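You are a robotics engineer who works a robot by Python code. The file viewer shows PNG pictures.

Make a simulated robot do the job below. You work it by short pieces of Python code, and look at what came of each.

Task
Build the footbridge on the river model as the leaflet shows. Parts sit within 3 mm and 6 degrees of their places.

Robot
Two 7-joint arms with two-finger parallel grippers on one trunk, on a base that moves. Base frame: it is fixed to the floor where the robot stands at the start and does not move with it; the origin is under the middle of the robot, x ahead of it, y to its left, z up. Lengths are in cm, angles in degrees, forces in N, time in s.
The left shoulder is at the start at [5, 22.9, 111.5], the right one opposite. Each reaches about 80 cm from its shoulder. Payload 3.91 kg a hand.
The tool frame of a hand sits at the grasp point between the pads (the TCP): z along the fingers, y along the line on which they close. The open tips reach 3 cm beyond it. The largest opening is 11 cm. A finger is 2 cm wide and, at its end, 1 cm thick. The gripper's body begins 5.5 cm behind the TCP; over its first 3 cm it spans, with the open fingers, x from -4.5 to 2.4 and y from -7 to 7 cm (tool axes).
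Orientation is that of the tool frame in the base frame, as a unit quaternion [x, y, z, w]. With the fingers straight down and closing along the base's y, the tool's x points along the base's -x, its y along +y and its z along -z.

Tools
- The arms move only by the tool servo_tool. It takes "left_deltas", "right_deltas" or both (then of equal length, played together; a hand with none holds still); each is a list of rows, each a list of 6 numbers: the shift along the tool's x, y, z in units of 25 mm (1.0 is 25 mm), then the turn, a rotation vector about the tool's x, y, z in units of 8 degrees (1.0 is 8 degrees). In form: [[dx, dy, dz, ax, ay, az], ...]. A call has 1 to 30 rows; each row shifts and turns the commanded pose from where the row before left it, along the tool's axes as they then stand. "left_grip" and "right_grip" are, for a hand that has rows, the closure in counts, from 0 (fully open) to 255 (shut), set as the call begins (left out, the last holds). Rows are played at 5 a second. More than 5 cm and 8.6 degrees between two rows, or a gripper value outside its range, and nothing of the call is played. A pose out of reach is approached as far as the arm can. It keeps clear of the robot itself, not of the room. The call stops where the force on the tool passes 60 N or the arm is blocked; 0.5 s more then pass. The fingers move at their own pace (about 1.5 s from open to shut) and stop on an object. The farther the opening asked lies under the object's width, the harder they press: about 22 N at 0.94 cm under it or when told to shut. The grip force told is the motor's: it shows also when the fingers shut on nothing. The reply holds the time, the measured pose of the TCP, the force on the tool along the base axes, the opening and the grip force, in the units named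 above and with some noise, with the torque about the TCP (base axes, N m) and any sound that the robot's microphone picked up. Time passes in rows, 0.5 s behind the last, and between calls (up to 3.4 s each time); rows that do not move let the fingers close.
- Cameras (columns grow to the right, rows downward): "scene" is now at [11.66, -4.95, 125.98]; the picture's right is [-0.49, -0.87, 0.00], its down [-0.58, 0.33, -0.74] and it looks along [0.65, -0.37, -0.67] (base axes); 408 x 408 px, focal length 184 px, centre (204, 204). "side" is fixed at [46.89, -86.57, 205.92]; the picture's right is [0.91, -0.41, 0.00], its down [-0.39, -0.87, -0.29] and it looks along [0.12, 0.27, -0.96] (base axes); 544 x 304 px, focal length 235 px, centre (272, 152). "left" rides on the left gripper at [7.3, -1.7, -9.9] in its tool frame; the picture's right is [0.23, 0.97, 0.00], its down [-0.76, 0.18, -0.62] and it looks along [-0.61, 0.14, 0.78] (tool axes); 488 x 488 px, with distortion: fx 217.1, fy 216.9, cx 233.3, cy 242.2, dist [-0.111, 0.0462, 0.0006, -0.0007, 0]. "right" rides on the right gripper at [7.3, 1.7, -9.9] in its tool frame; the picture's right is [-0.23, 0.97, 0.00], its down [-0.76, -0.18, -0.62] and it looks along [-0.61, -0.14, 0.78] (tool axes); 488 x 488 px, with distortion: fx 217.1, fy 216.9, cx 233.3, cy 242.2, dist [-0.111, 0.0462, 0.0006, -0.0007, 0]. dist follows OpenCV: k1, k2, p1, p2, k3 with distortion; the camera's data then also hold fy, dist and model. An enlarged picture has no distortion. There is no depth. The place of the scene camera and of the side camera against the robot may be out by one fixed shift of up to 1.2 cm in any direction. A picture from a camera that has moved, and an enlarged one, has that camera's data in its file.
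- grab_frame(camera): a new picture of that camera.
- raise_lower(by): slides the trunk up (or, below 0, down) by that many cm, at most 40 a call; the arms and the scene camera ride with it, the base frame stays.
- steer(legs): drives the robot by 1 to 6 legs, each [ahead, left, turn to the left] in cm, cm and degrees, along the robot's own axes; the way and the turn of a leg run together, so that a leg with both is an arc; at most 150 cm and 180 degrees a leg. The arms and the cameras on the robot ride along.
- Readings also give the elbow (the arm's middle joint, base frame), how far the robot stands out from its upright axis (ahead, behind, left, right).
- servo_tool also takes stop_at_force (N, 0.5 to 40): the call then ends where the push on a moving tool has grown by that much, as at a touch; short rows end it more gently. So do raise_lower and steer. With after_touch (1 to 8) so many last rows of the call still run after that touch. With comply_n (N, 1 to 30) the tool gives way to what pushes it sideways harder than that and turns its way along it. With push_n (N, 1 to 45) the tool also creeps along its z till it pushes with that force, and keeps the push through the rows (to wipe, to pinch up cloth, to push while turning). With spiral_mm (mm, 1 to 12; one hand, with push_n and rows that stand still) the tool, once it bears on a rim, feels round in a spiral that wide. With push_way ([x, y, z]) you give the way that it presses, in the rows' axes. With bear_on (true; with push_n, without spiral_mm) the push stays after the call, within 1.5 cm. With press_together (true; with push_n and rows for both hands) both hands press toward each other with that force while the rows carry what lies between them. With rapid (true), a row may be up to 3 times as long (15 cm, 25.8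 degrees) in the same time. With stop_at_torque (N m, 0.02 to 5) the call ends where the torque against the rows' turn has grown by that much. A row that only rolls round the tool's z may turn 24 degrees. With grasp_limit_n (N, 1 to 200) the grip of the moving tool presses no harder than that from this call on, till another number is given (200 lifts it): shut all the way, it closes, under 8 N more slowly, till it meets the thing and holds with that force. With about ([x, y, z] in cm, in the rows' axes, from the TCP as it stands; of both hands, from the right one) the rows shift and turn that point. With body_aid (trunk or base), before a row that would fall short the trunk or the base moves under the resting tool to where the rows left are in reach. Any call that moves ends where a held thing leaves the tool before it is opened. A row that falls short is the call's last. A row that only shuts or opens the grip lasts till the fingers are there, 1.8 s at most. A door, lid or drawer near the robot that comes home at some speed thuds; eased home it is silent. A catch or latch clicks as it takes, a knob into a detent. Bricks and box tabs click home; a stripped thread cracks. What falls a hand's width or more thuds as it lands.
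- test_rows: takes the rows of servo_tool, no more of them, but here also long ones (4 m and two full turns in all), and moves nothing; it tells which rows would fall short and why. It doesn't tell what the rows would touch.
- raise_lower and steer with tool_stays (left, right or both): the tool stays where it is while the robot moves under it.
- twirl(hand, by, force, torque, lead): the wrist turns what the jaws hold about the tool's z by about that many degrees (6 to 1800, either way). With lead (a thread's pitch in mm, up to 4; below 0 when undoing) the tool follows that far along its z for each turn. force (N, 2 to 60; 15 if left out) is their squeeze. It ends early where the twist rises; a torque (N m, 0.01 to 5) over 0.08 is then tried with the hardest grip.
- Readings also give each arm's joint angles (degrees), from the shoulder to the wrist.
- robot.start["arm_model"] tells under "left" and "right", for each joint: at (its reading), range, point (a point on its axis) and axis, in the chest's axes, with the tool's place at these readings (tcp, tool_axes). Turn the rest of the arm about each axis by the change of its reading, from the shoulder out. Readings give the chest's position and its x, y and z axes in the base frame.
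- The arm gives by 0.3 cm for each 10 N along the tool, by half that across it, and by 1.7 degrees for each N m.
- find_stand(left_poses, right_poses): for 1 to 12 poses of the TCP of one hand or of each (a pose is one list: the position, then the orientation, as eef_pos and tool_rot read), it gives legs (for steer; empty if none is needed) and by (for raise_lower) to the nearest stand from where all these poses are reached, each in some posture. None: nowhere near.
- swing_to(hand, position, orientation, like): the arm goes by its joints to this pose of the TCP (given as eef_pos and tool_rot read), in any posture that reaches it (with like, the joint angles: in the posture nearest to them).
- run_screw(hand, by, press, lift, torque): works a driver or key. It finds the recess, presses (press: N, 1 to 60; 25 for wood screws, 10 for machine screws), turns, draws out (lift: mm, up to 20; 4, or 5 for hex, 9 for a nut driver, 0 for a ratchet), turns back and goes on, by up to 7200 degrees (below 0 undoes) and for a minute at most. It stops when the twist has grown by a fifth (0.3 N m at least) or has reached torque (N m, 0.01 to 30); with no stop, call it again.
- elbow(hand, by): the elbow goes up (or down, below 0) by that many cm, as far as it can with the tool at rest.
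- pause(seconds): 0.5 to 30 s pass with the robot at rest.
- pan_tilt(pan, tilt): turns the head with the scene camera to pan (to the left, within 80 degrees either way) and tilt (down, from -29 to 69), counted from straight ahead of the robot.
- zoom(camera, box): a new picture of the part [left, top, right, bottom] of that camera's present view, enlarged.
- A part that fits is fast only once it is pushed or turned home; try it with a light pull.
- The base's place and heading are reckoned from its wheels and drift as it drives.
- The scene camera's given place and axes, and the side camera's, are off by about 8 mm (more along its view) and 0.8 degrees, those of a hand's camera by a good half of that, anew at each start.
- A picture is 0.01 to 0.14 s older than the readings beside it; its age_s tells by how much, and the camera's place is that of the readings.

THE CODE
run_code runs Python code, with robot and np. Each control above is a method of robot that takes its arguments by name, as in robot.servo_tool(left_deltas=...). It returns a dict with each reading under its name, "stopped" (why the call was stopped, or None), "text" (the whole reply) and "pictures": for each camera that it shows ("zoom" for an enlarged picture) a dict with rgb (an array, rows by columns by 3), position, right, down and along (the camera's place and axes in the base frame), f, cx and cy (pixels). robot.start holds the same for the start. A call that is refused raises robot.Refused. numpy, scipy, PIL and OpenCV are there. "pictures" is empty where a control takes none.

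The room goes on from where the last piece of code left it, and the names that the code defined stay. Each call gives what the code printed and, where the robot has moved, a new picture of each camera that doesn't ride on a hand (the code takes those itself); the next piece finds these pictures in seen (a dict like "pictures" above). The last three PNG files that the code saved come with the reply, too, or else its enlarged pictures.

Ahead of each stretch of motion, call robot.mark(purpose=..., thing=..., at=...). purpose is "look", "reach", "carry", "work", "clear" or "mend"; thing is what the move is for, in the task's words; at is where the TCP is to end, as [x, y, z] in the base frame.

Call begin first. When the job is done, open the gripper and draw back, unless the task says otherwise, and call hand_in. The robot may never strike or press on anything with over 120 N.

Request:
begin()

```text
The code runs in /workdir/runs/start0.
t: 0.0
left_eef_pos: [41.6, -3.07, 116.9]
left_tool_rot: [0.0, 1.0, -0.001, 0.0]
left_ft_force: [-0.3, 0.4, 0.0]
left_wrist_torque: [-0.03, -0.03, -0.03]
left_finger_gap: 10.99
left_gripper_force: 0.0
left_joint angles: [110.7, 3.8, -71.1, 74.4, 106.1, -114.1, 77.6]
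left_elbow: [33.83, 22.92, 123.03]
right_eef_pos: [30.37, -37.28, 112.97]
right_tool_rot: [0.0, 1.0, -0.001, 0.0]
right_ft_force: [-0.3, 0.0, 0.3]
right_wrist_torque: [0.0, 0.0, -0.01]
right_finger_gap: 11.01
right_gripper_force: 0.1
right_joint angles: [-1.0, 105.8, 33.0, 116.4, -60.2, 109.6, -143.6]
right_elbow: [6.65, -52.18, 120.82]
trunk travel left (down, up): [-33.5, 16.8]
robot x, y, heading: [0.14, -0.39, 0.2]
stands out: [46.1, 29.5, 29.7, 59.4]
chest position: [-0.01, -0.04, 111.51]
chest axes: [[1.0, 0.0, 0.0], [0.0, 1.0, 0.0], [0.0, 0.0, 1.0]]
head pan, tilt: [-29.6, 41.9]
at 0 s; pictures: scene, side
```

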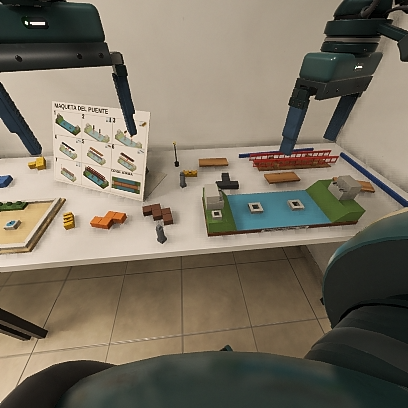

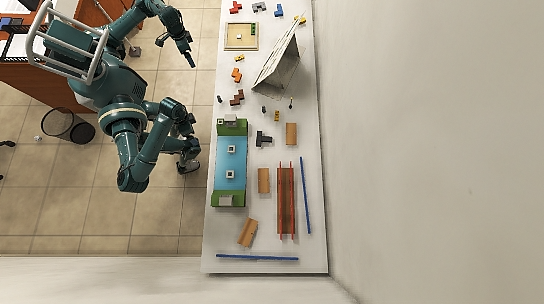

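```python
from PIL import Image
import json
def save(p,name,scale=1):
    im=Image.fromarray(np.asarray(p['rgb']).astype('uint8'))
    if scale!=1: im=im.resize((im.width*scale,im.height*scale),Image.LANCZOS)
    im.save(name)
print(robot.start.keys())
z=robot.zoom(camera='scene',box=[45,95,155,205]); zl=z['pictures']['zoom']; print(z['text']); print(zl['rgb'].shape, {k:v for k,v in zl.items() if k!='rgb'})
save(zl,'a.png')
z=robot.zoom(camera='scene',box=[195,120,385,260]); save(z['pictures']['zoom'],'b.png')
z=robot.zoom(camera='side',box=[195,85,335,275]); save(z['pictures']['zoom'],'c.png')
print(robot.start['arm_model'])
```

```text
dict_keys(['stopped', 'text', 't', 'left_eef_pos', 'left_tool_rot', 'left_ft_force', 'left_wrist_torque', 'left_finger_gap', 'left_gripper_force', 'left_joint angles', 'left_elbow', 'right_eef_pos', 'right_tool_rot', 'right_ft_force', 'right_wrist_torque', 'right_finger_gap', 'right_gripper_force', 'right_joint angles', 'right_elbow', 'trunk travel left (down, up)', 'robot x, y, heading', 'stands out', 'chest position', 'chest axes', 'head pan, tilt', 'pictures', 'arm_model'])
3.71 times; it has an f, cx and cy of its own
(408, 408, 3) {'position': array([ 11.66,  -4.95, 125.98]), 'right': array([-0.4934, -0.8698,  0.    ]), 'down': array([-0.5812,  0.3297, -0.744 ]), 'along': array([ 0.6471, -0.3671, -0.6682]), 'f': 684.3, 'cx': 589.7, 'cy': 404.3, 'age_s': 0.024}
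{'left': {'at': [110.73, 3.77, -71.08, 74.37, 106.07, -114.09, 77.59], 'range': [[-66.0, 170.0], [-23.0, 147.0], [-147.0, 147.0], [2.0, 144.0], [-164.0, 164.0], [-115.0, 115.0], [-172.0, 172.0]], 'point': [[5.0, 16.46, 0.0], [5.0, 22.9, 0.0], [13.68, 23.51, 3.29], [33.82, 23.05, 11.6], [37.53, 15.13, 16.03], [41.55, -3.06, 24.36], [41.55, -3.06, 18.86]], 'axis': [[0.0, -1.0, 0.0], [-0.354, 0.0, 0.9352], [-0.9332, -0.0657, -0.3532], [0.3548, -0.3235, -0.8772], [-0.1969, 0.8913, -0.4083], [-0.9765, -0.2157, 0.0001], [0.0, 0.0002, 1.0]], 'slides': [False, False, False, False, False, False, False], 'tcp': [41.55, -3.06, 5.36], 'tool_axes': [[-1.0, -0.0007, 0.0], [-0.0007, 1.0, -0.0002], [0.0, -0.0002, -1.0]]}, 'right': {'at': [-1.04, 105.78, 32.99, 116.35, -60.18, 109.63, -143.56], 'range': [[-66.0, 170.0], [-23.0, 147.0], [-147.0, 147.0], [2.0, 144.0], [-164.0, 164.0], [-115.0, 115.0], [-172.0, 172.0]], 'point': [[5.0, -16.46, 0.0], [5.0, -22.9, 0.0], [5.05, -31.85, 2.53], [6.85, -52.44, 9.45], [14.89, -48.65, 13.6], [30.34, -37.23, 20.44], [30.34, -37.24, 14.94]], 'axis': [[0.0, -1.0, 0.0], [-0.9998, 0.0, 0.0181], [0.0049, -0.9623, 0.2719], [-0.5298, 0.2281, 0.8169], [0.7578, 0.5599, 0.3352], [-0.5939, 0.8045, -0.0012], [0.0, -0.0014, -1.0]], 'slides': [False, False, False, False, False, False, False], 'tcp': [30.34, -37.26, 1.44], 'tool_axes': [[-1.0, 0.0, 0.0], [0.0, 1.0, -0.0014], [0.0, -0.0014, -1.0]]}}
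at 0 s; pictures: a.png, b.png, c.png
```

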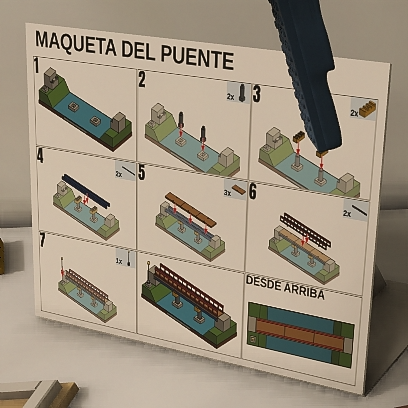

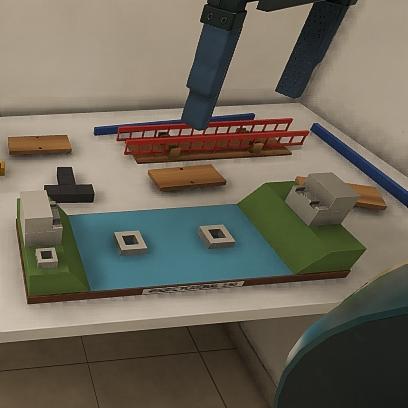

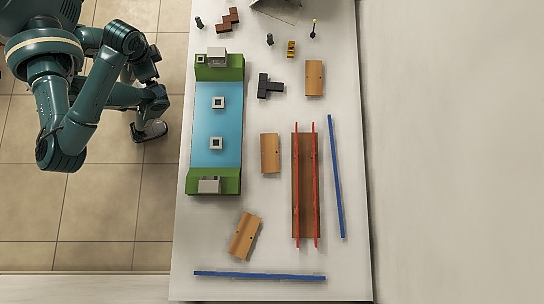

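```python
def Z(cam,box):
    return robot.zoom(camera=cam,box=box)['pictures']['zoom']
def montage(ps,name,cols=3,scale=1):
    ims=[np.asarray(p['rgb'] if isinstance(p,dict) else p).astype('uint8') for p in ps]
    h=max(i.shape[0] for i in ims); w=max(i.shape[1] for i in ims)
    rows=(len(ims)+cols-1)//cols
    M=np.zeros((rows*h,cols*w,3),'uint8')
    for k,i in enumerate(ims):
        M[(k//cols)*h:(k//cols)*h+i.shape[0],(k%cols)*w:(k%cols)*w+i.shape[1]]=i
    im=Image.fromarray(M)
    if scale!=1: im=im.resize((int(im.width*scale),int(im.height*scale)),Image.LANCZOS)
    im.save(name)
cs=[(68,124),(97,129),(128,132),(68,147),(97,153),(128,158),(68,170),(97,176),(127,183)]
ps=[Z('scene',[x-18,y-18,x+18,y+18]) for x,y in cs]
montage(ps[:4],'a.png',2,1.4);montage(ps[4:8],'b.png',2,1.4);montage(ps[8:],'c.png',1,2)
```

```text
at 0 s; pictures: a.png, b.png, c.png
```

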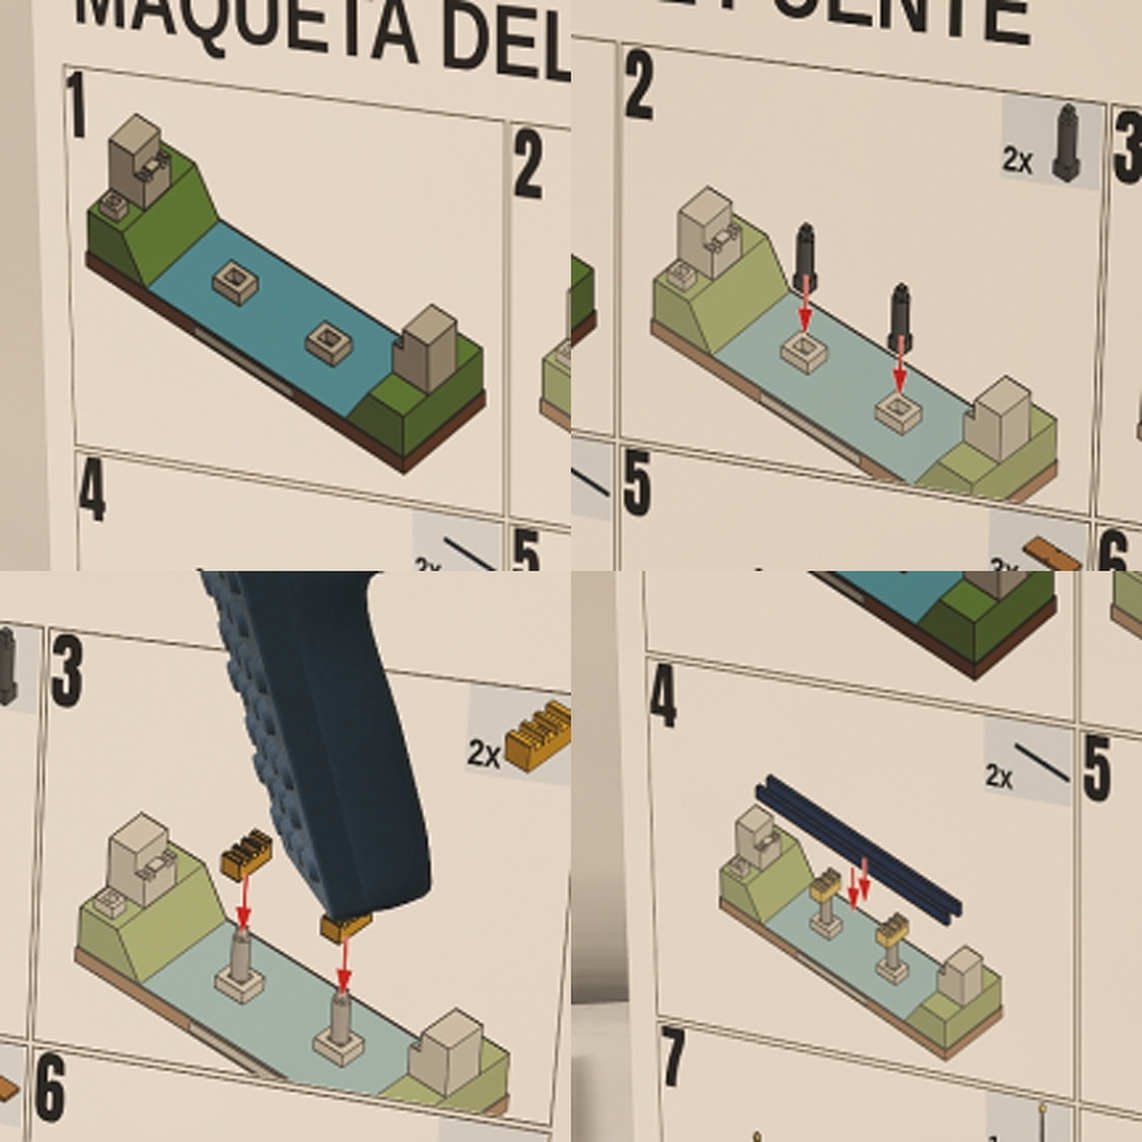

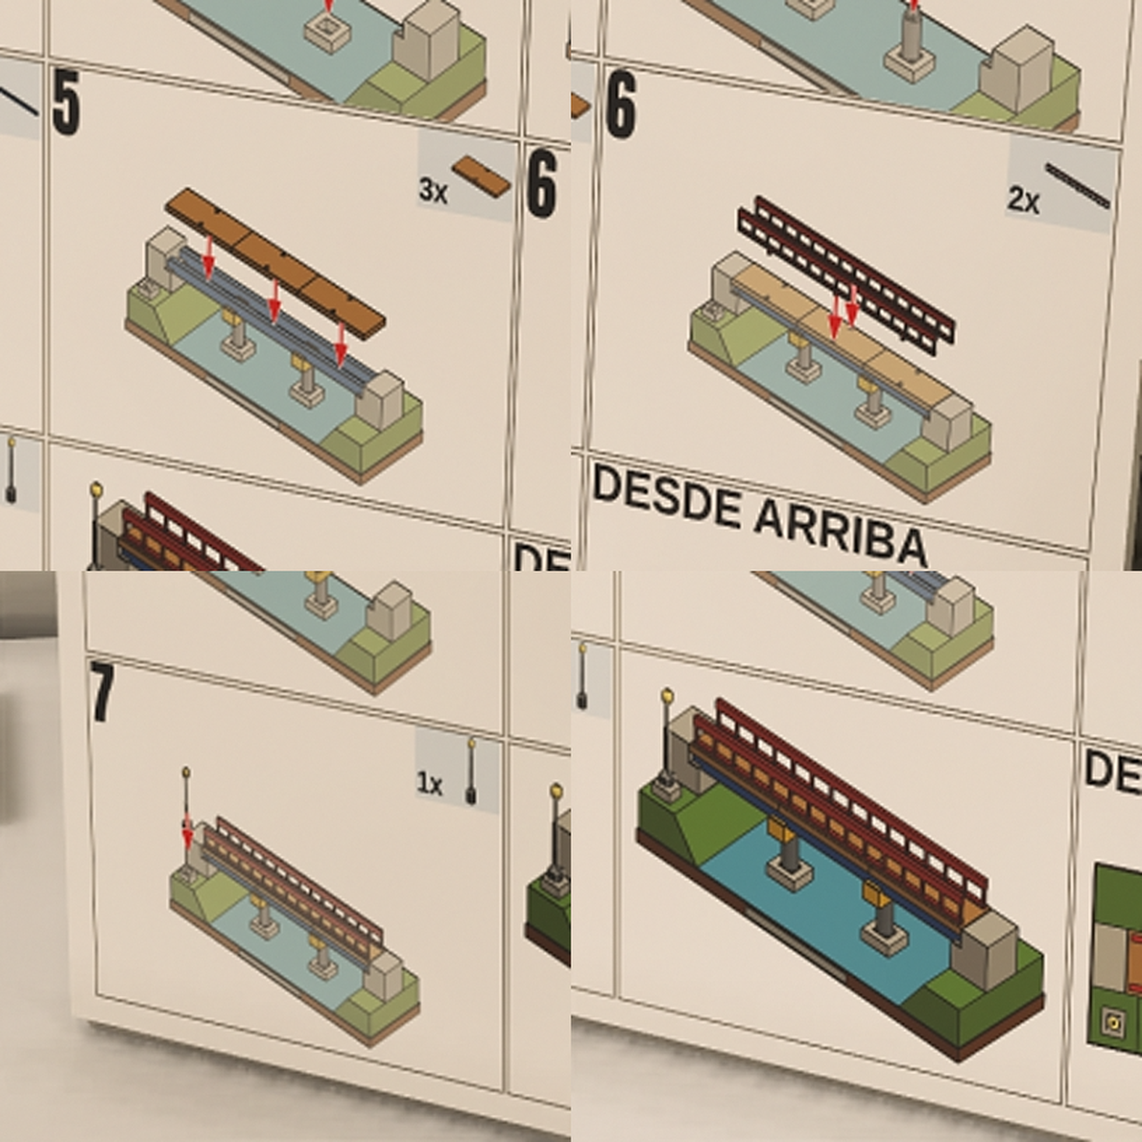

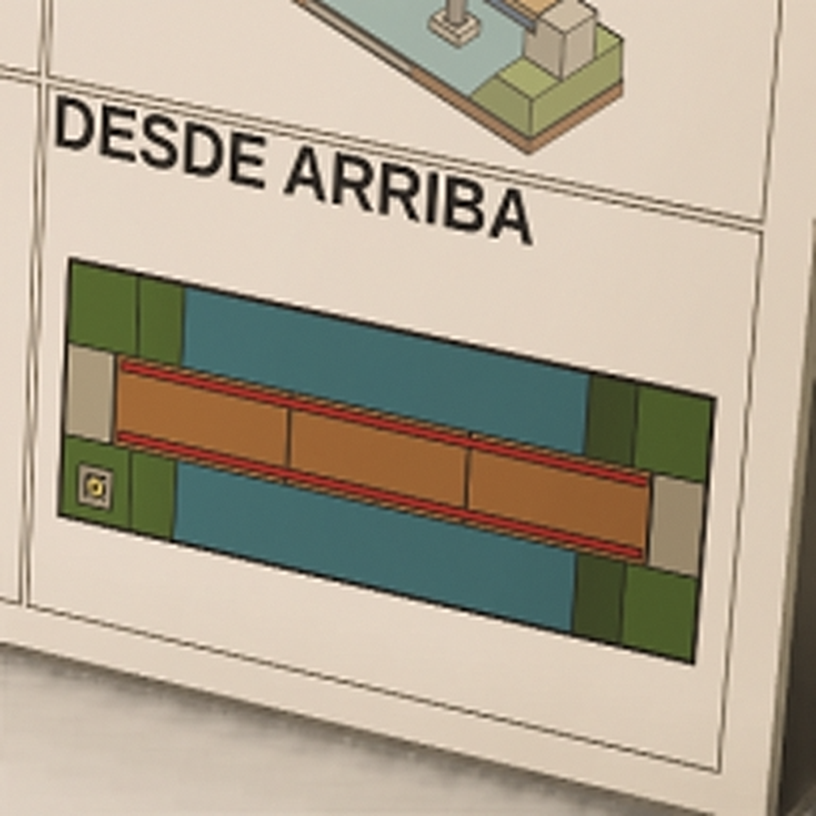

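```python
cs=[(165,230),(185,168),(225,200),(275,205),(340,190),(290,160),(70,220),(35,165),(215,165)]
ps=[Z('scene',[x-30,y-30,x+30,y+30]) for x,y in cs]
montage(ps,'a.png',3,1)
gl=robot.grab_frame(camera='left')['pictures']['left']; gr=robot.grab_frame(camera='right')['pictures']['right']
montage([gl,gr],'b.png',2,1.5)
print({k:v for k,v in gr.items() if k!='rgb'})
ps=[Z('side',[x-45,y-25,x+45,y+25]) for x,y in [(255,110),(255,150),(260,200),(260,240),(255,70),(265,25)]]
montage(ps,'c.png',2,1.3)
```

```text
{'position': array([ 22.99, -35.6 , 123.06]), 'right': array([ 0.2263,  0.974 , -0.0022]), 'down': array([ 0.7621, -0.1755,  0.6233]), 'along': array([ 0.6067, -0.1426, -0.782 ]), 'f': 217.1, 'cx': 233.3, 'cy': 242.2, 'fy': 216.9, 'dist': array([-0.111 ,  0.0462,  0.0006, -0.0007,  0.    ]), 'model': 'radial', 'age_s': 0.039}
at 0 s; pictures: a.png, b.png, c.png
```

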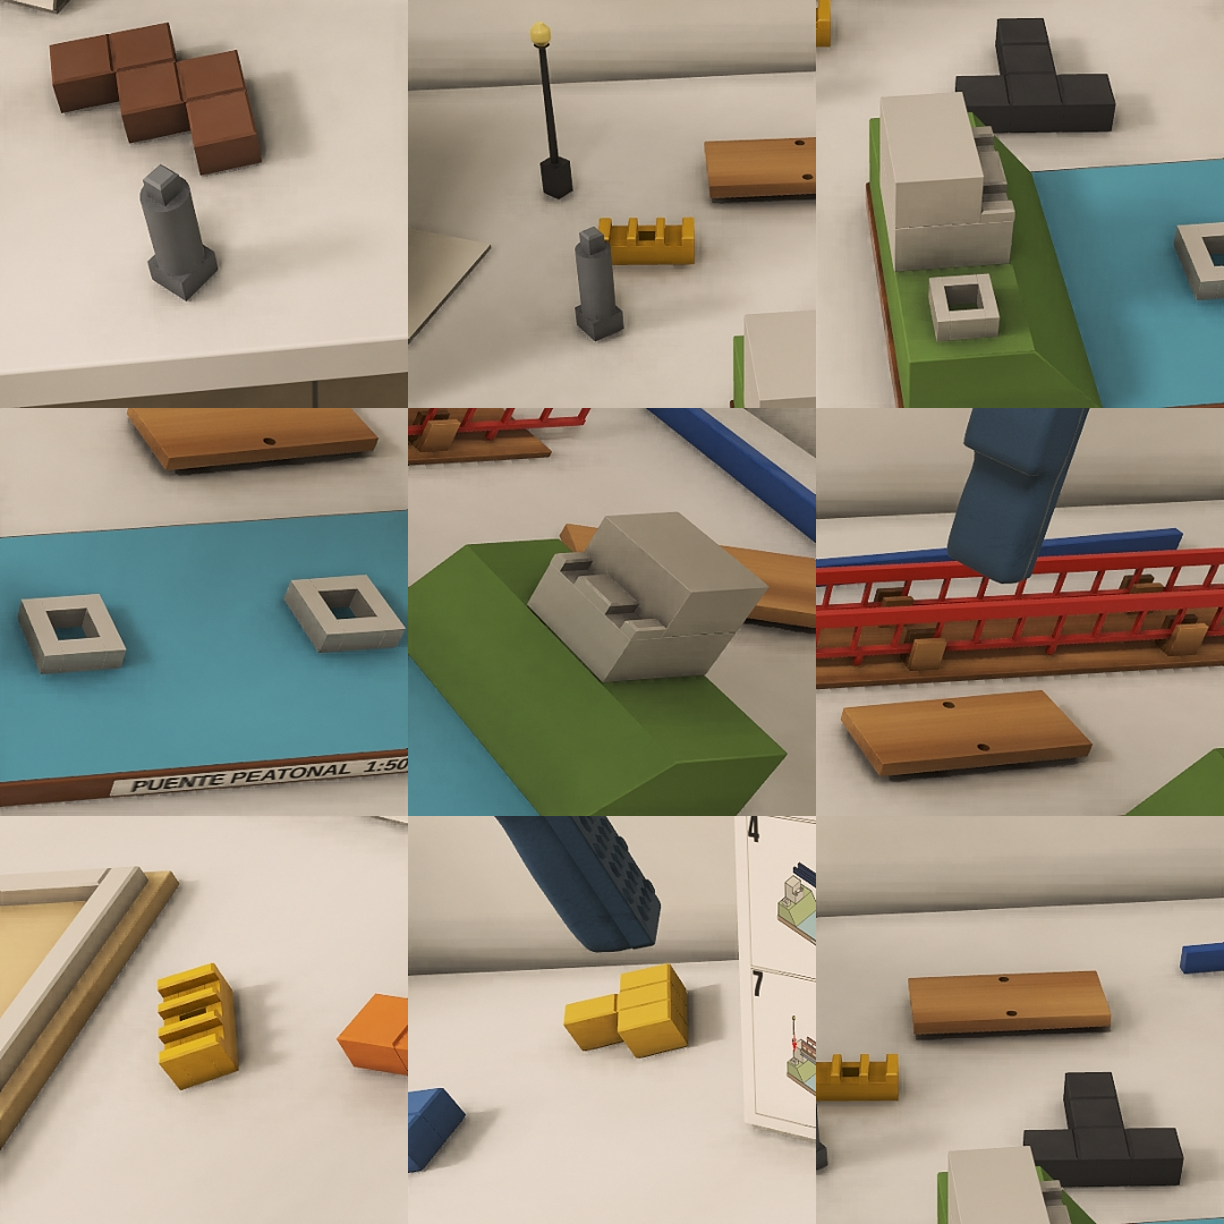

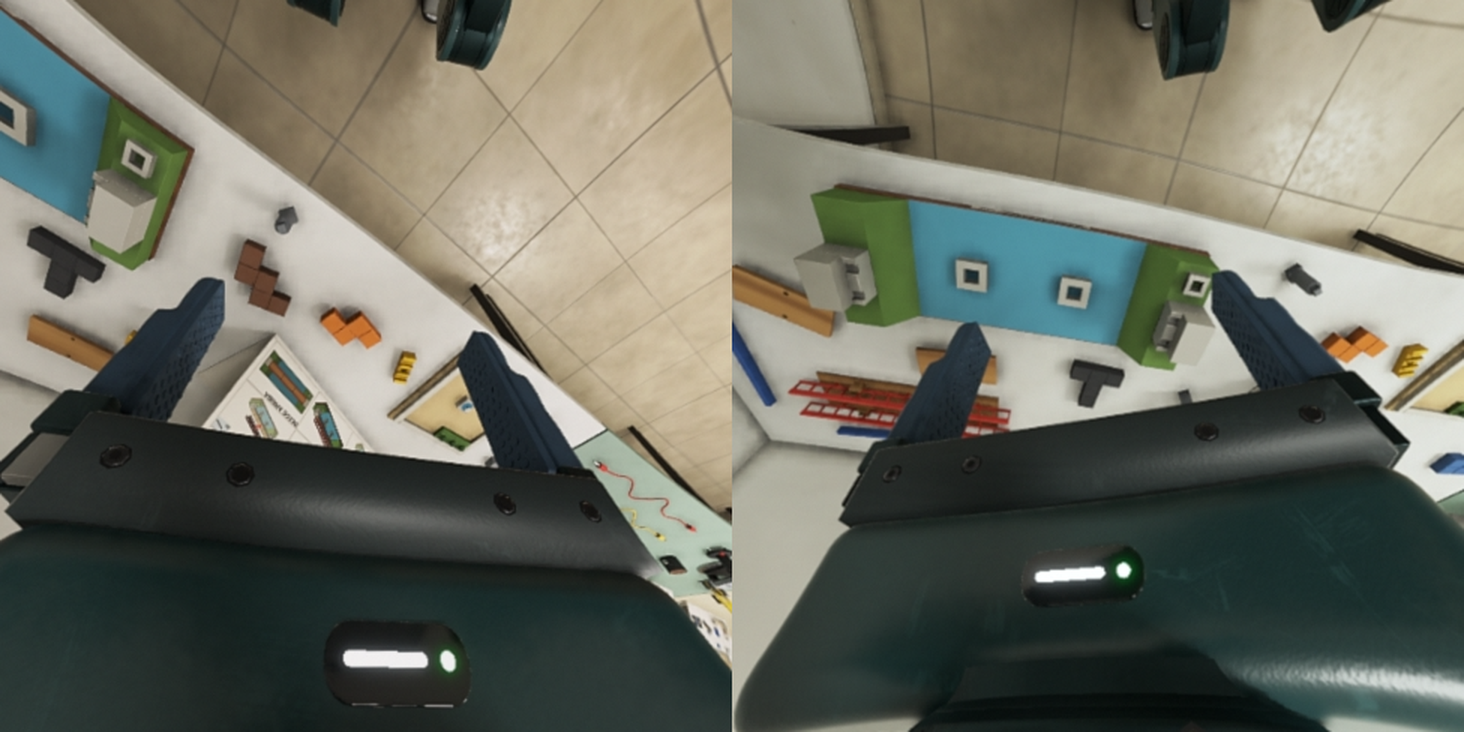

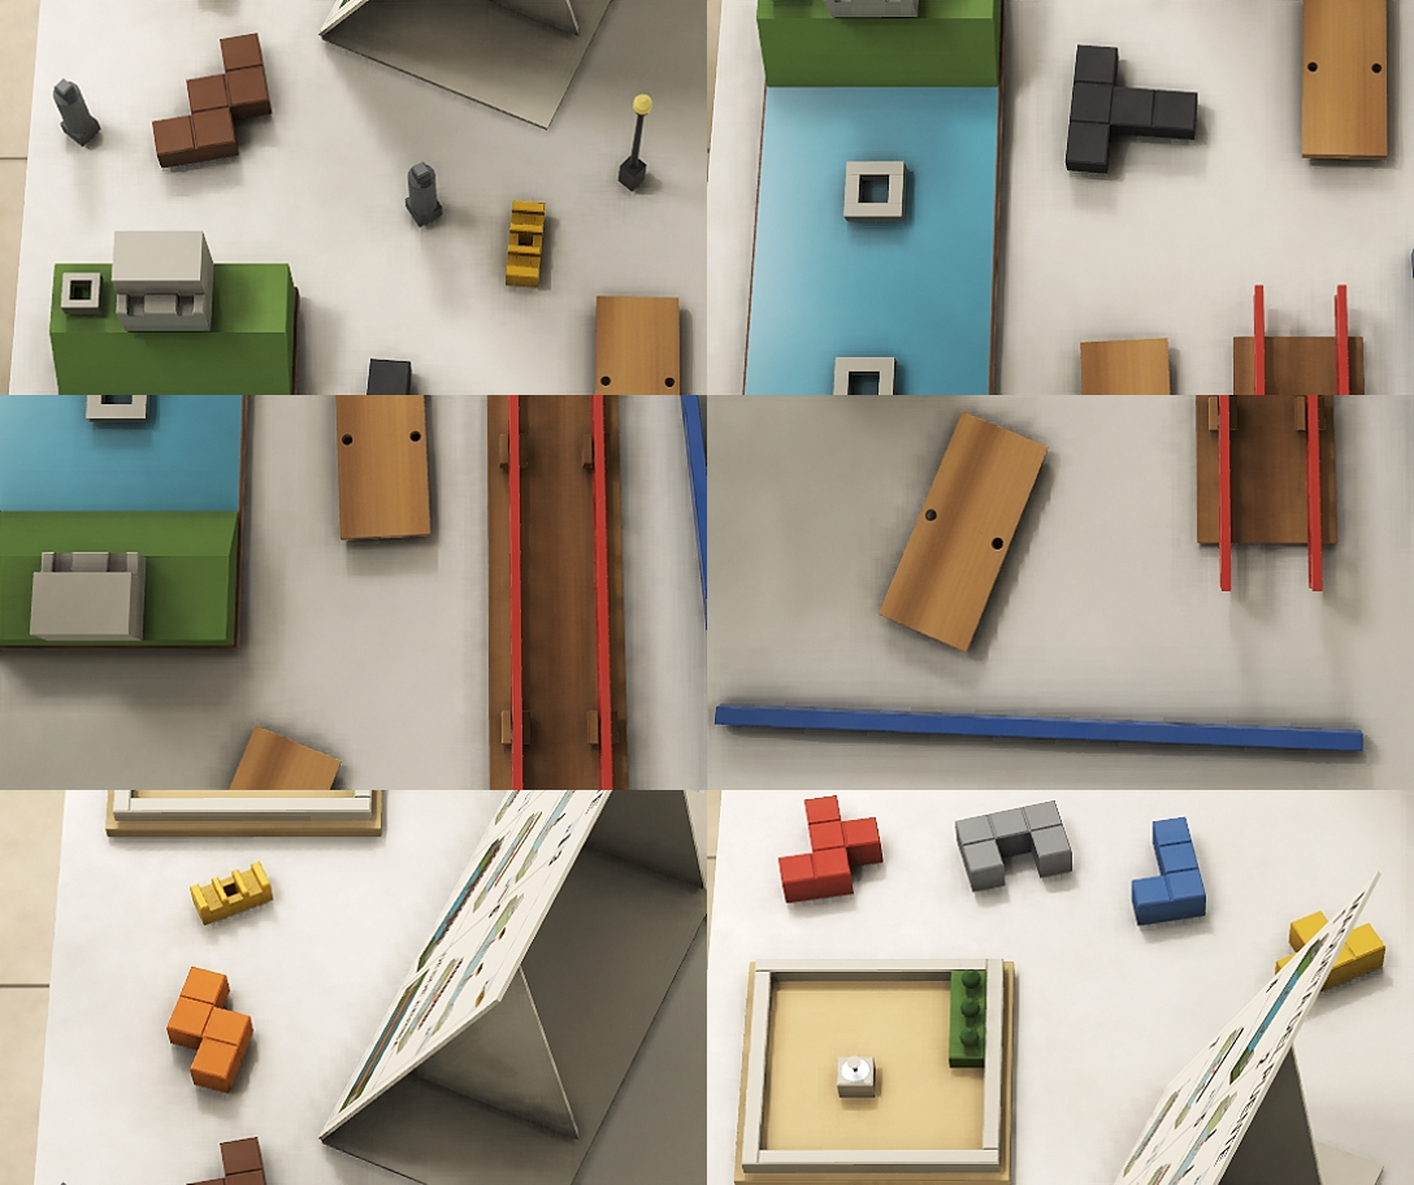

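```python
import cv2, time, pickle
from scipy.spatial.transform import Rotation as Rot
from scipy.optimize import least_squares
def camR(p): 
    R=np.array([p['right'],p['down'],p['along']],float)
    U,_,Vt=np.linalg.svd(R); return U@Vt
def camK(p): return np.array([[p['f'],0,p['cx']],[0,p.get('fy',p['f']),p['cy']],[0,0,1.]])
t0=time.time()
for cam,box in [('right',[50,120,131,201]),('right',[200,120,281,201]),('side',[200,100,290,150]),('scene',[0,136,68,204]),('scene',[68,136,136,204])]:
    z=robot.zoom(camera=cam,box=box); p=z['pictures']['zoom']
    print(z['text'],p['rgb'].shape,{k:v for k,v in p.items() if k!='rgb'})
print(time.time()-t0)
print(z.keys())
for c in ('scene','side'): print({k:v for k,v in robot.start['pictures'][c].items() if k!='rgb'})
print(robot.start['right_tool_rot'],robot.start['right_eef_pos'])
print(robot.grab_frame(camera='right').keys())
```

```text
5.36 times; it has an f, cx and cy of its own (488, 488, 3) {'position': array([ 22.99, -35.6 , 123.06]), 'right': array([ 0.2263,  0.974 , -0.0022]), 'down': array([ 0.7621, -0.1755,  0.6233]), 'along': array([ 0.6067, -0.1426, -0.782 ]), 'f': 1162.6, 'cx': 1050.4, 'cy': 708.6, 'age_s': 0.039}
5.69 times; it has an f, cx and cy of its own (488, 488, 3) {'position': array([ 22.99, -35.6 , 123.06]), 'right': array([ 0.2263,  0.974 , -0.0022]), 'down': array([ 0.7621, -0.1755,  0.6233]), 'along': array([ 0.6067, -0.1426, -0.782 ]), 'f': 1235.6, 'cx': 200.8, 'cy': 723.7, 'age_s': 0.039}
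6.04 times; it has an f, cx and cy of its own (304, 544, 3) {'position': array([ 46.89, -86.57, 205.92]), 'right': array([ 0.9132, -0.4075,  0.    ]), 'down': array([-0.3898, -0.8737, -0.2911]), 'along': array([ 0.1186,  0.2658, -0.9567]), 'f': 1421.6, 'cx': 435.2, 'cy': 315.2, 'age_s': 0.028}
6.00 times; it has an f, cx and cy of its own (408, 408, 3) {'position': array([ 11.66,  -4.95, 125.98]), 'right': array([-0.4934, -0.8698,  0.    ]), 'down': array([-0.5812,  0.3297, -0.744 ]), 'along': array([ 0.6471, -0.3671, -0.6682]), 'f': 1106.9, 'cx': 1224.0, 'cy': 408.0, 'age_s': 0.024}
6.00 times; it has an f, cx and cy of its own (408, 408, 3) {'position': array([ 11.66,  -4.95, 125.98]), 'right': array([-0.4934, -0.8698,  0.    ]), 'down': array([-0.5812,  0.3297, -0.744 ]), 'along': array([ 0.6471, -0.3671, -0.6682]), 'f': 1106.9, 'cx': 816.0, 'cy': 408.0, 'age_s': 0.024}
2.355964183807373
dict_keys(['stopped', 'text', '6.00 times; it has an f, cx and cy of its own', 'pictures'])
{'position': array([ 11.66,  -4.95, 125.98]), 'right': array([-0.4934, -0.8698,  0.    ]), 'down': array([-0.5812,  0.3297, -0.744 ]), 'along': array([ 0.6471, -0.3671, -0.6682]), 'f': 184.5, 'cx': 204.0, 'cy': 204.0, 'age_s': 0.024}
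{'position': array([ 46.89, -86.57, 205.92]), 'right': array([ 0.9132, -0.4075,  0.    ]), 'down': array([-0.3898, -0.8737, -0.2911]), 'along': array([ 0.1186,  0.2658, -0.9567]), 'f': 235.2, 'cx': 272.0, 'cy': 152.0, 'age_s': 0.028}
[0.0, 1.0, -0.001, 0.0] [30.37, -37.28, 112.97]
dict_keys(['stopped', 'text', 'taken', 'pictures'])
at 0 s; pictures: 033_zoom.png, 034_zoom.png, 035_zoom.png
```

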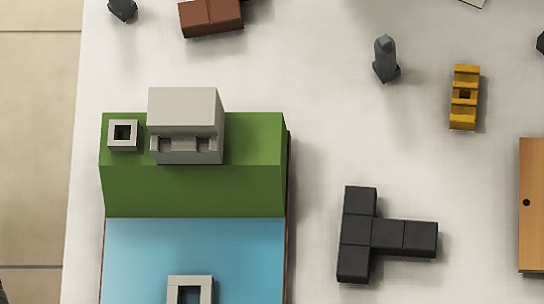

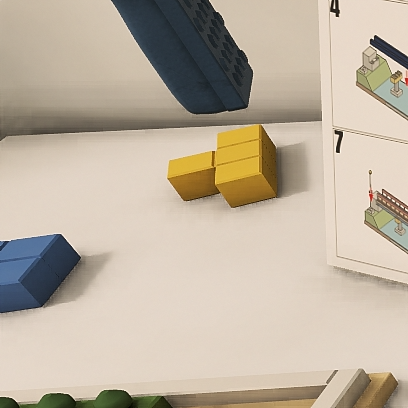

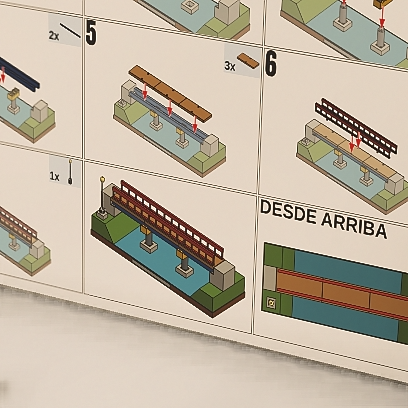

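```python
SZ={'scene':(408,408),'side':(544,304),'left':(488,488),'right':(488,488)}
def mosaic(cam,box,s=6):
    W,H=SZ[cam]; tw,th=W/s,H/s
    x0,y0,x1,y1=box
    x0=max(0,x0);y0=max(0,y0);x1=min(W,x1);y1=min(H,y1)
    nx=max(1,int(np.ceil((x1-x0-tw)/(tw*0.92)))+1); ny=max(1,int(np.ceil((y1-y0-th)/(th*0.92)))+1)
    xs=np.linspace(x0,max(x0,x1-tw),nx); ys=np.linspace(y0,max(y0,y1-th),ny)
    tiles=[]
    for y in ys:
        for x in xs:
            x=int(min(x,W-tw)); yy=int(min(y,H-th))
            tiles.append(Z(cam,[x,yy,int(x+round(tw)),int(yy+round(th))]))
    f=float(np.median([t['f'] for t in tiles]))
    lo=np.min([[-t['cx']/t['f'],-t['cy']/t['f']] for t in tiles],0); hi=np.max([[(t['rgb'].shape[1]-t['cx'])/t['f'],(t['rgb'].shape[0]-t['cy'])/t['f']] for t in tiles],0)
    cx,cy=-lo*f; w,h=np.ceil((hi-lo)*f).astype(int)
    acc=np.zeros((h,w,3),np.float32); ws=np.zeros((h,w),np.float32)
    for t in tiles:
        k=f/t['f']; A=np.array([[k,0,(cx-.5)-k*(t['cx']-.5)],[0,k,(cy-.5)-k*(t['cy']-.5)]])
        hh,ww=t['rgb'].shape[:2]
        m=np.minimum.outer(np.minimum(np.arange(hh),np.arange(hh)[::-1]),np.minimum(np.arange(ww),np.arange(ww)[::-1])).astype(np.float32); m=np.clip(m-1,0,20)
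        mw=cv2.warpAffine(m,A,(int(w),int(h))); acc+=cv2.warpAffine(t['rgb'].astype(np.float32),A,(int(w),int(h)),flags=cv2.INTER_CUBIC)*mw[...,None]; ws+=mw
    out={k:np.mean([t[k] for t in tiles],0) for k in ('position','right','down','along')}
    out.update(f=f,cx=cx,cy=cy,rgb=np.clip(acc/np.maximum(ws,1e-3)[...,None],0,255).astype('uint8'),cam=cam)
    return out
def proj(p,X):
    X=np.atleast_2d(np.asarray(X,float)); c=(X-p['position'])@camR(p).T
    x=c[:,0]/c[:,2]; y=c[:,1]/c[:,2]
    if 'dist' in p:
        k1,k2,p1,p2,k3=p['dist']; r2=x*x+y*y; g=1+k1*r2+k2*r2*r2
        x,y=x*g+2*p1*x*y+p2*(r2+2*x*x), y*g+p1*(r2+2*y*y)+2*p2*x*y
    return np.stack([x*p['f']+p['cx'],y*p.get('fy',p['f'])+p['cy']],1)
def ray(p,uv):
    if 'dist' in p:
        x,y=cv2.undistortPointsIter(np.array([[uv]],float),camK(p),np.array(p['dist']),None,None,(3,50,1e-9))[0,0]
    else: x=(uv[0]-p['cx'])/p['f']; y=(uv[1]-p['cy'])/p['f']
    d=camR(p).T@np.array([x,y,1]); return d/np.linalg.norm(d)
def atz(p,uv,z):
    d=ray(p,uv); return p['position']+d*(z-p['position'][2])/d[2]
def tri(obs):
    A=np.zeros((3,3));b=np.zeros(3)
    for p,uv in obs:
        d=ray(p,uv);M=np.eye(3)-np.outer(d,d);A+=M;b+=M@p['position']
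    X=np.linalg.solve(A,b)
    return X,[round(float(np.linalg.norm(np.cross(X-p['position'],ray(p,uv)))),2) for p,uv in obs]
Msc=mosaic('scene',[30,130,408,260]); Msi=mosaic('side',[195,40,335,280]); Mr=mosaic('right',[0,95,488,310]); Ml=mosaic('left',[0,0,300,300])
for n,m in zip('abc',(Msc,Msi,Mr)): save(m,n+'.png'); print(m['rgb'].shape)
```

```text
(780, 2268, 3)
(1431, 837, 3)
(1285, 2874, 3)
at 0 s; pictures: b.png
```

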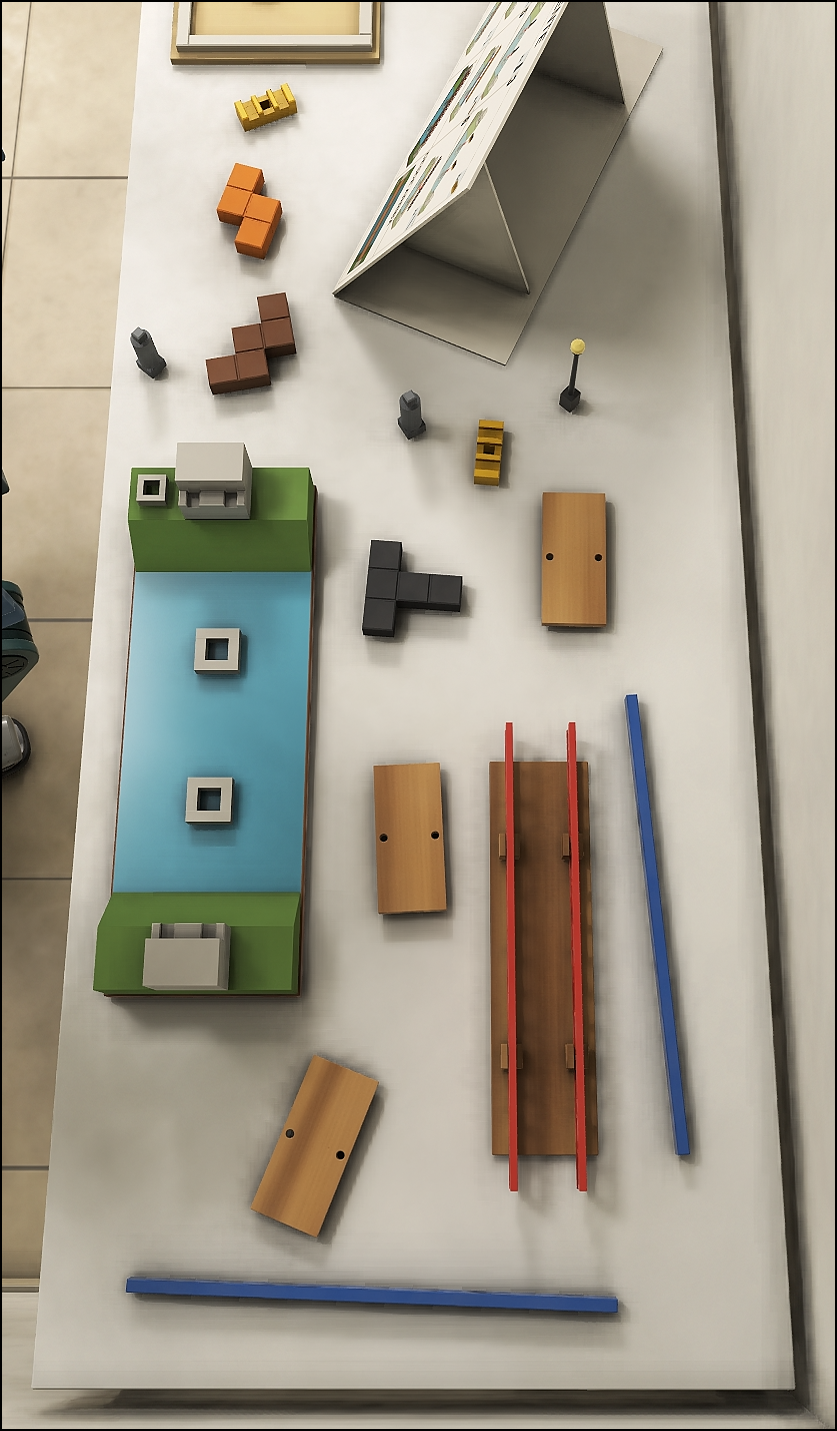

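View /workdir/runs/start0/a.png

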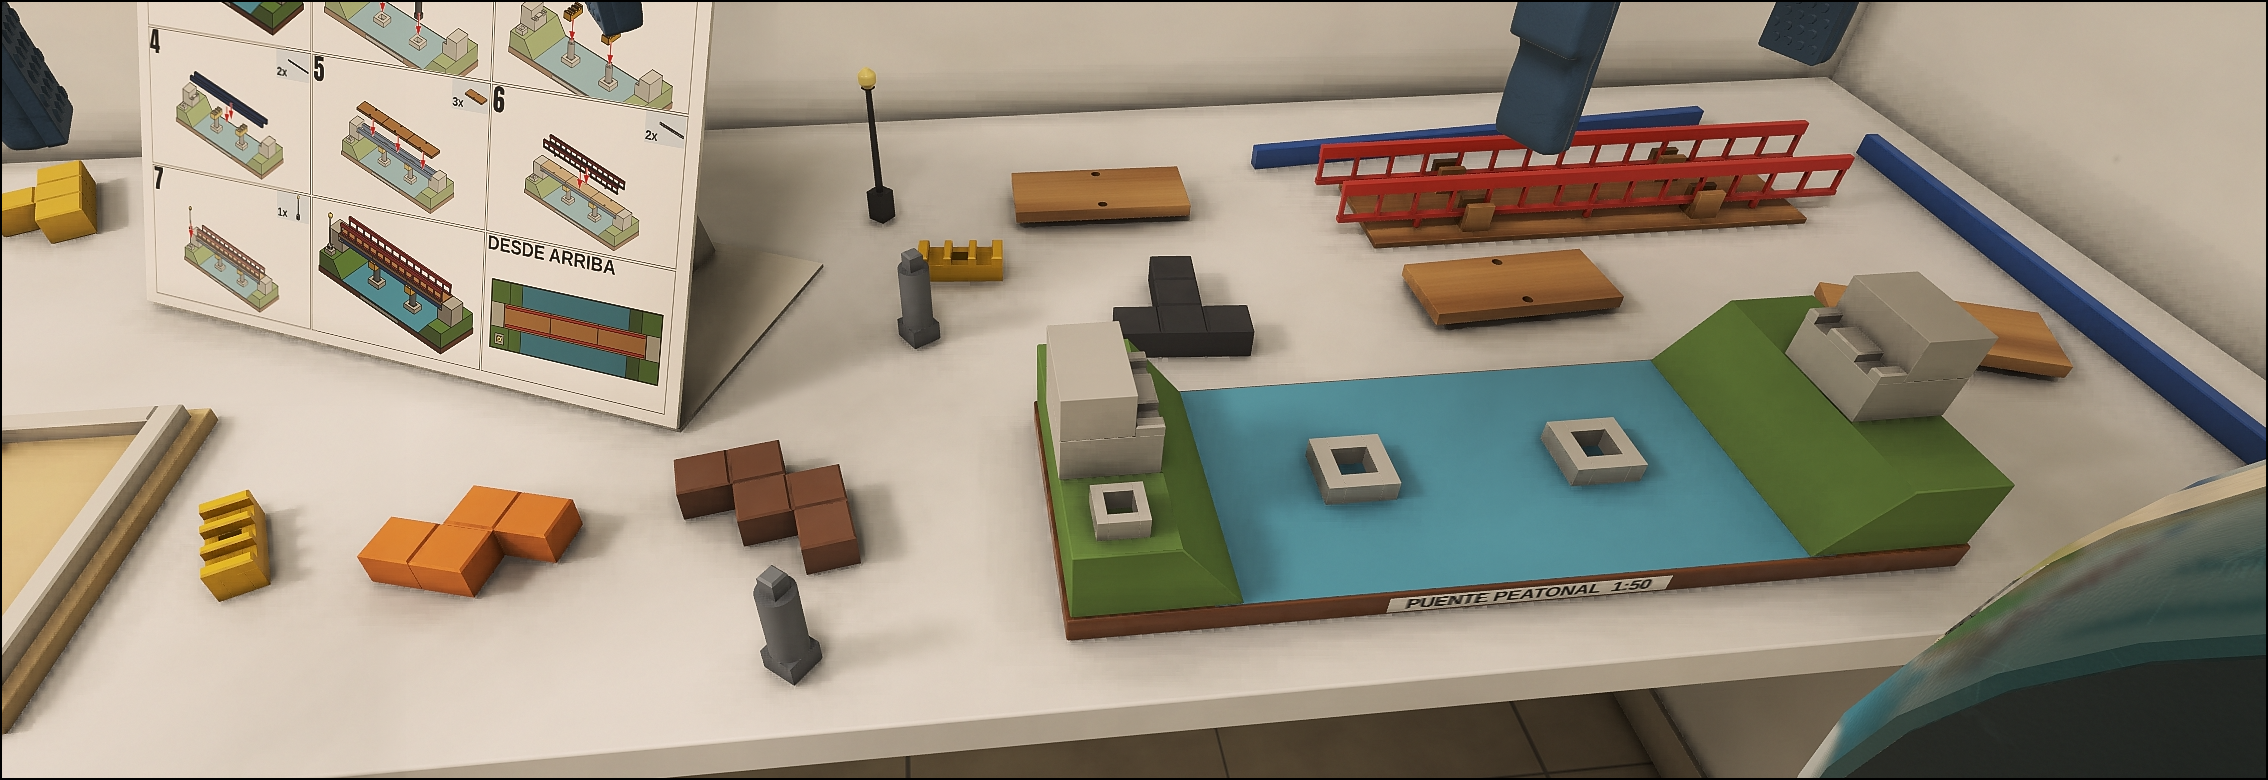

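View /workdir/runs/start0/c.png

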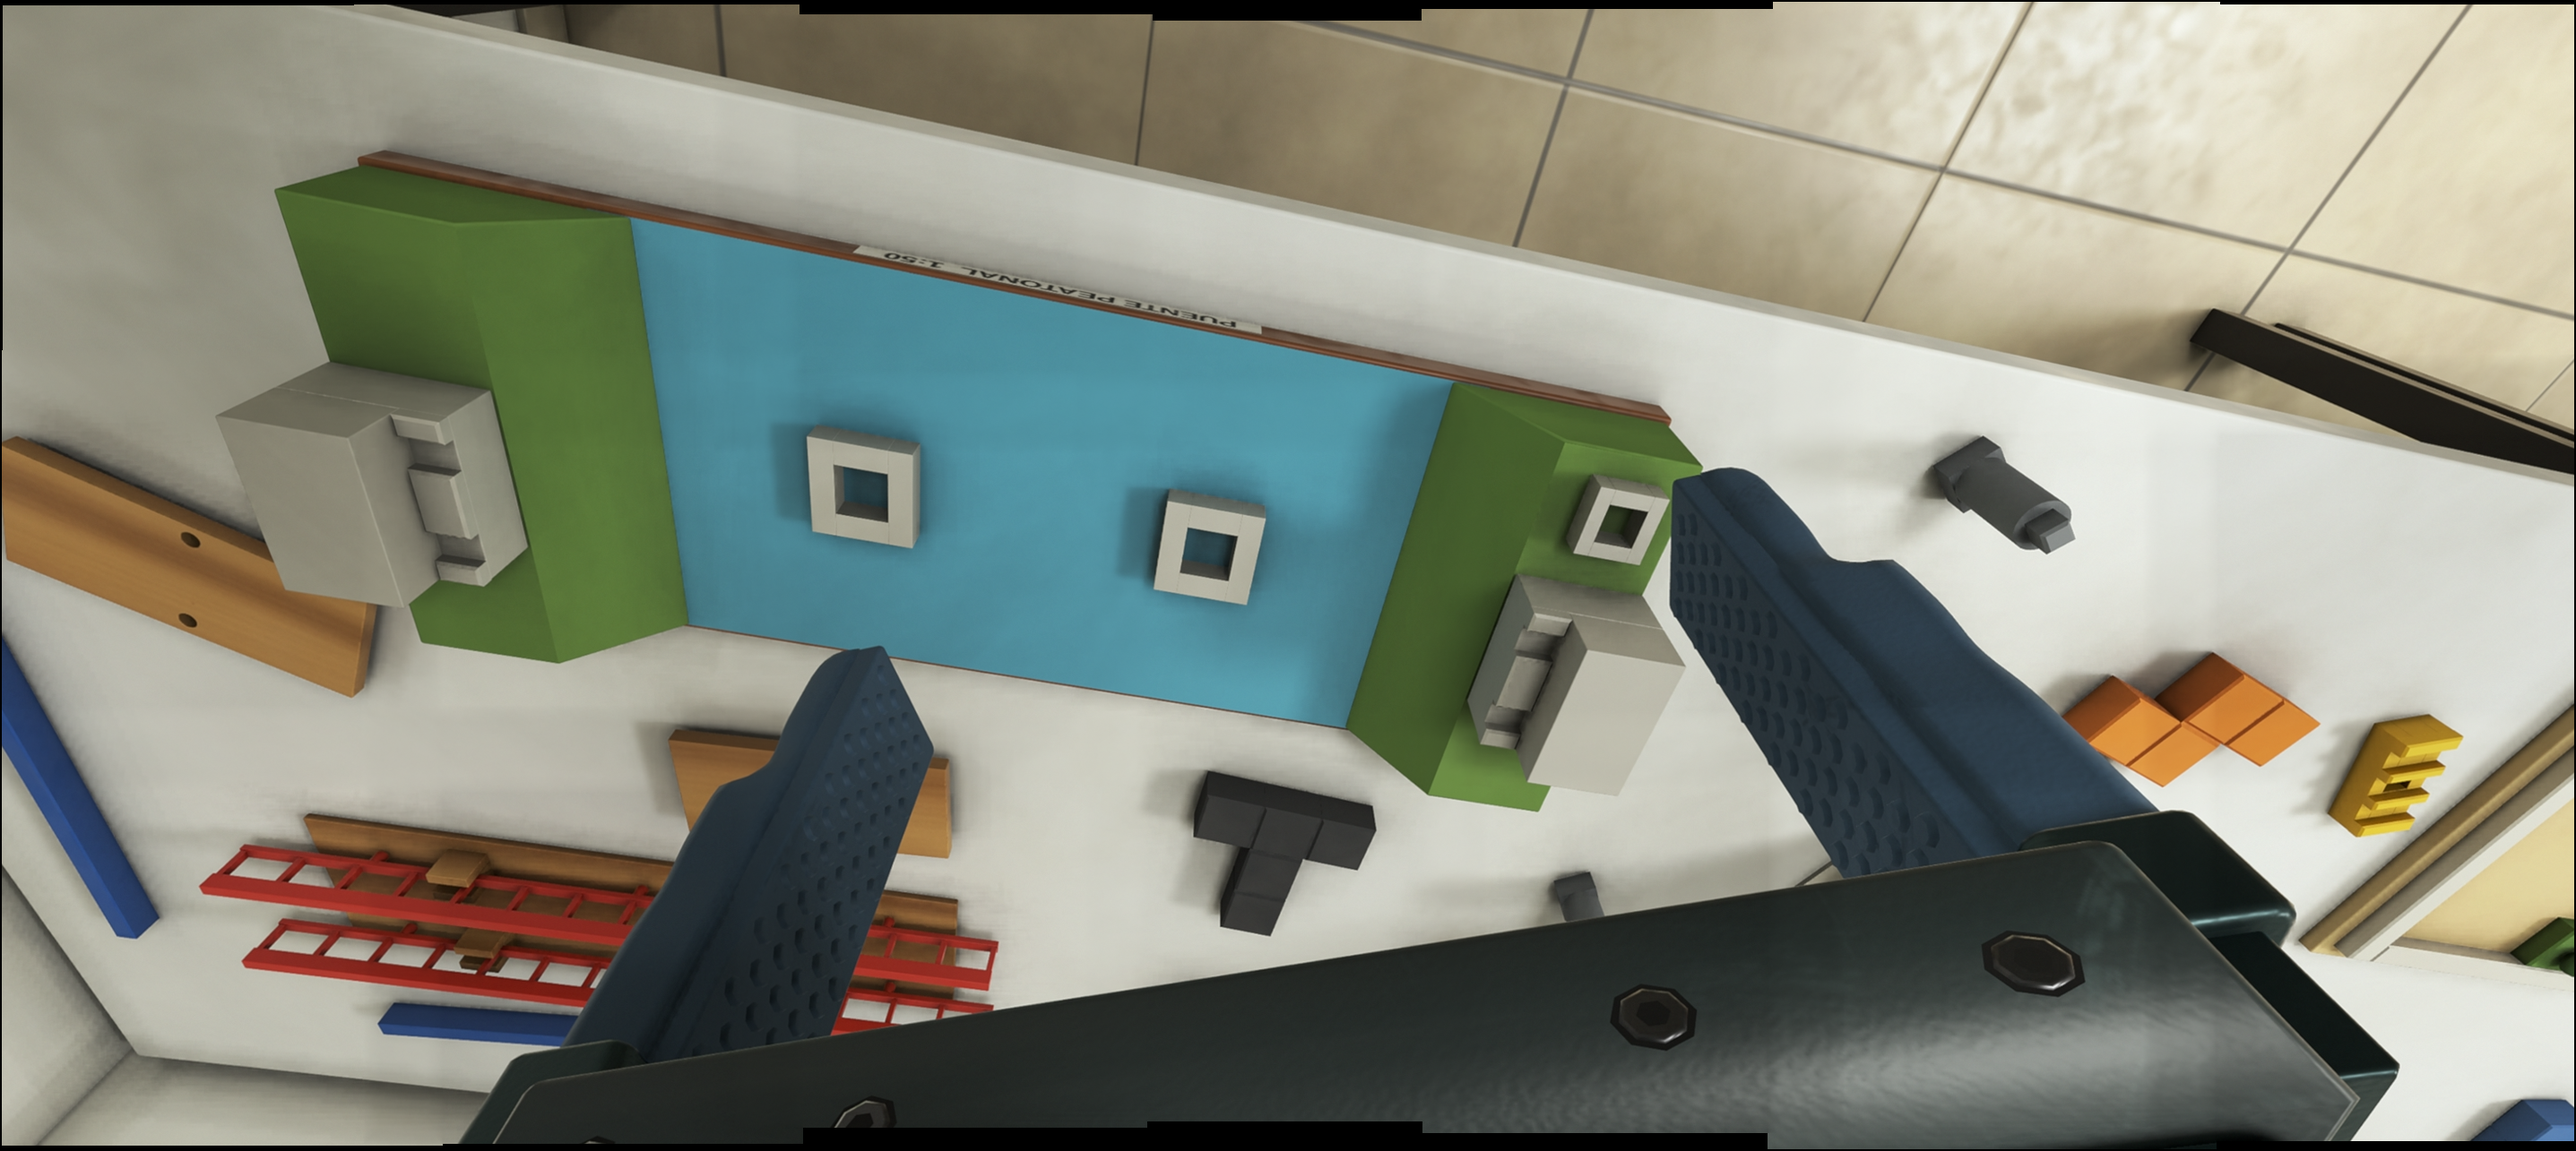

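```python
save(Ml,'a.png'); print(Ml['rgb'].shape)
```

```text
(1763, 1762, 3)
at 0 s; pictures: a.png
```

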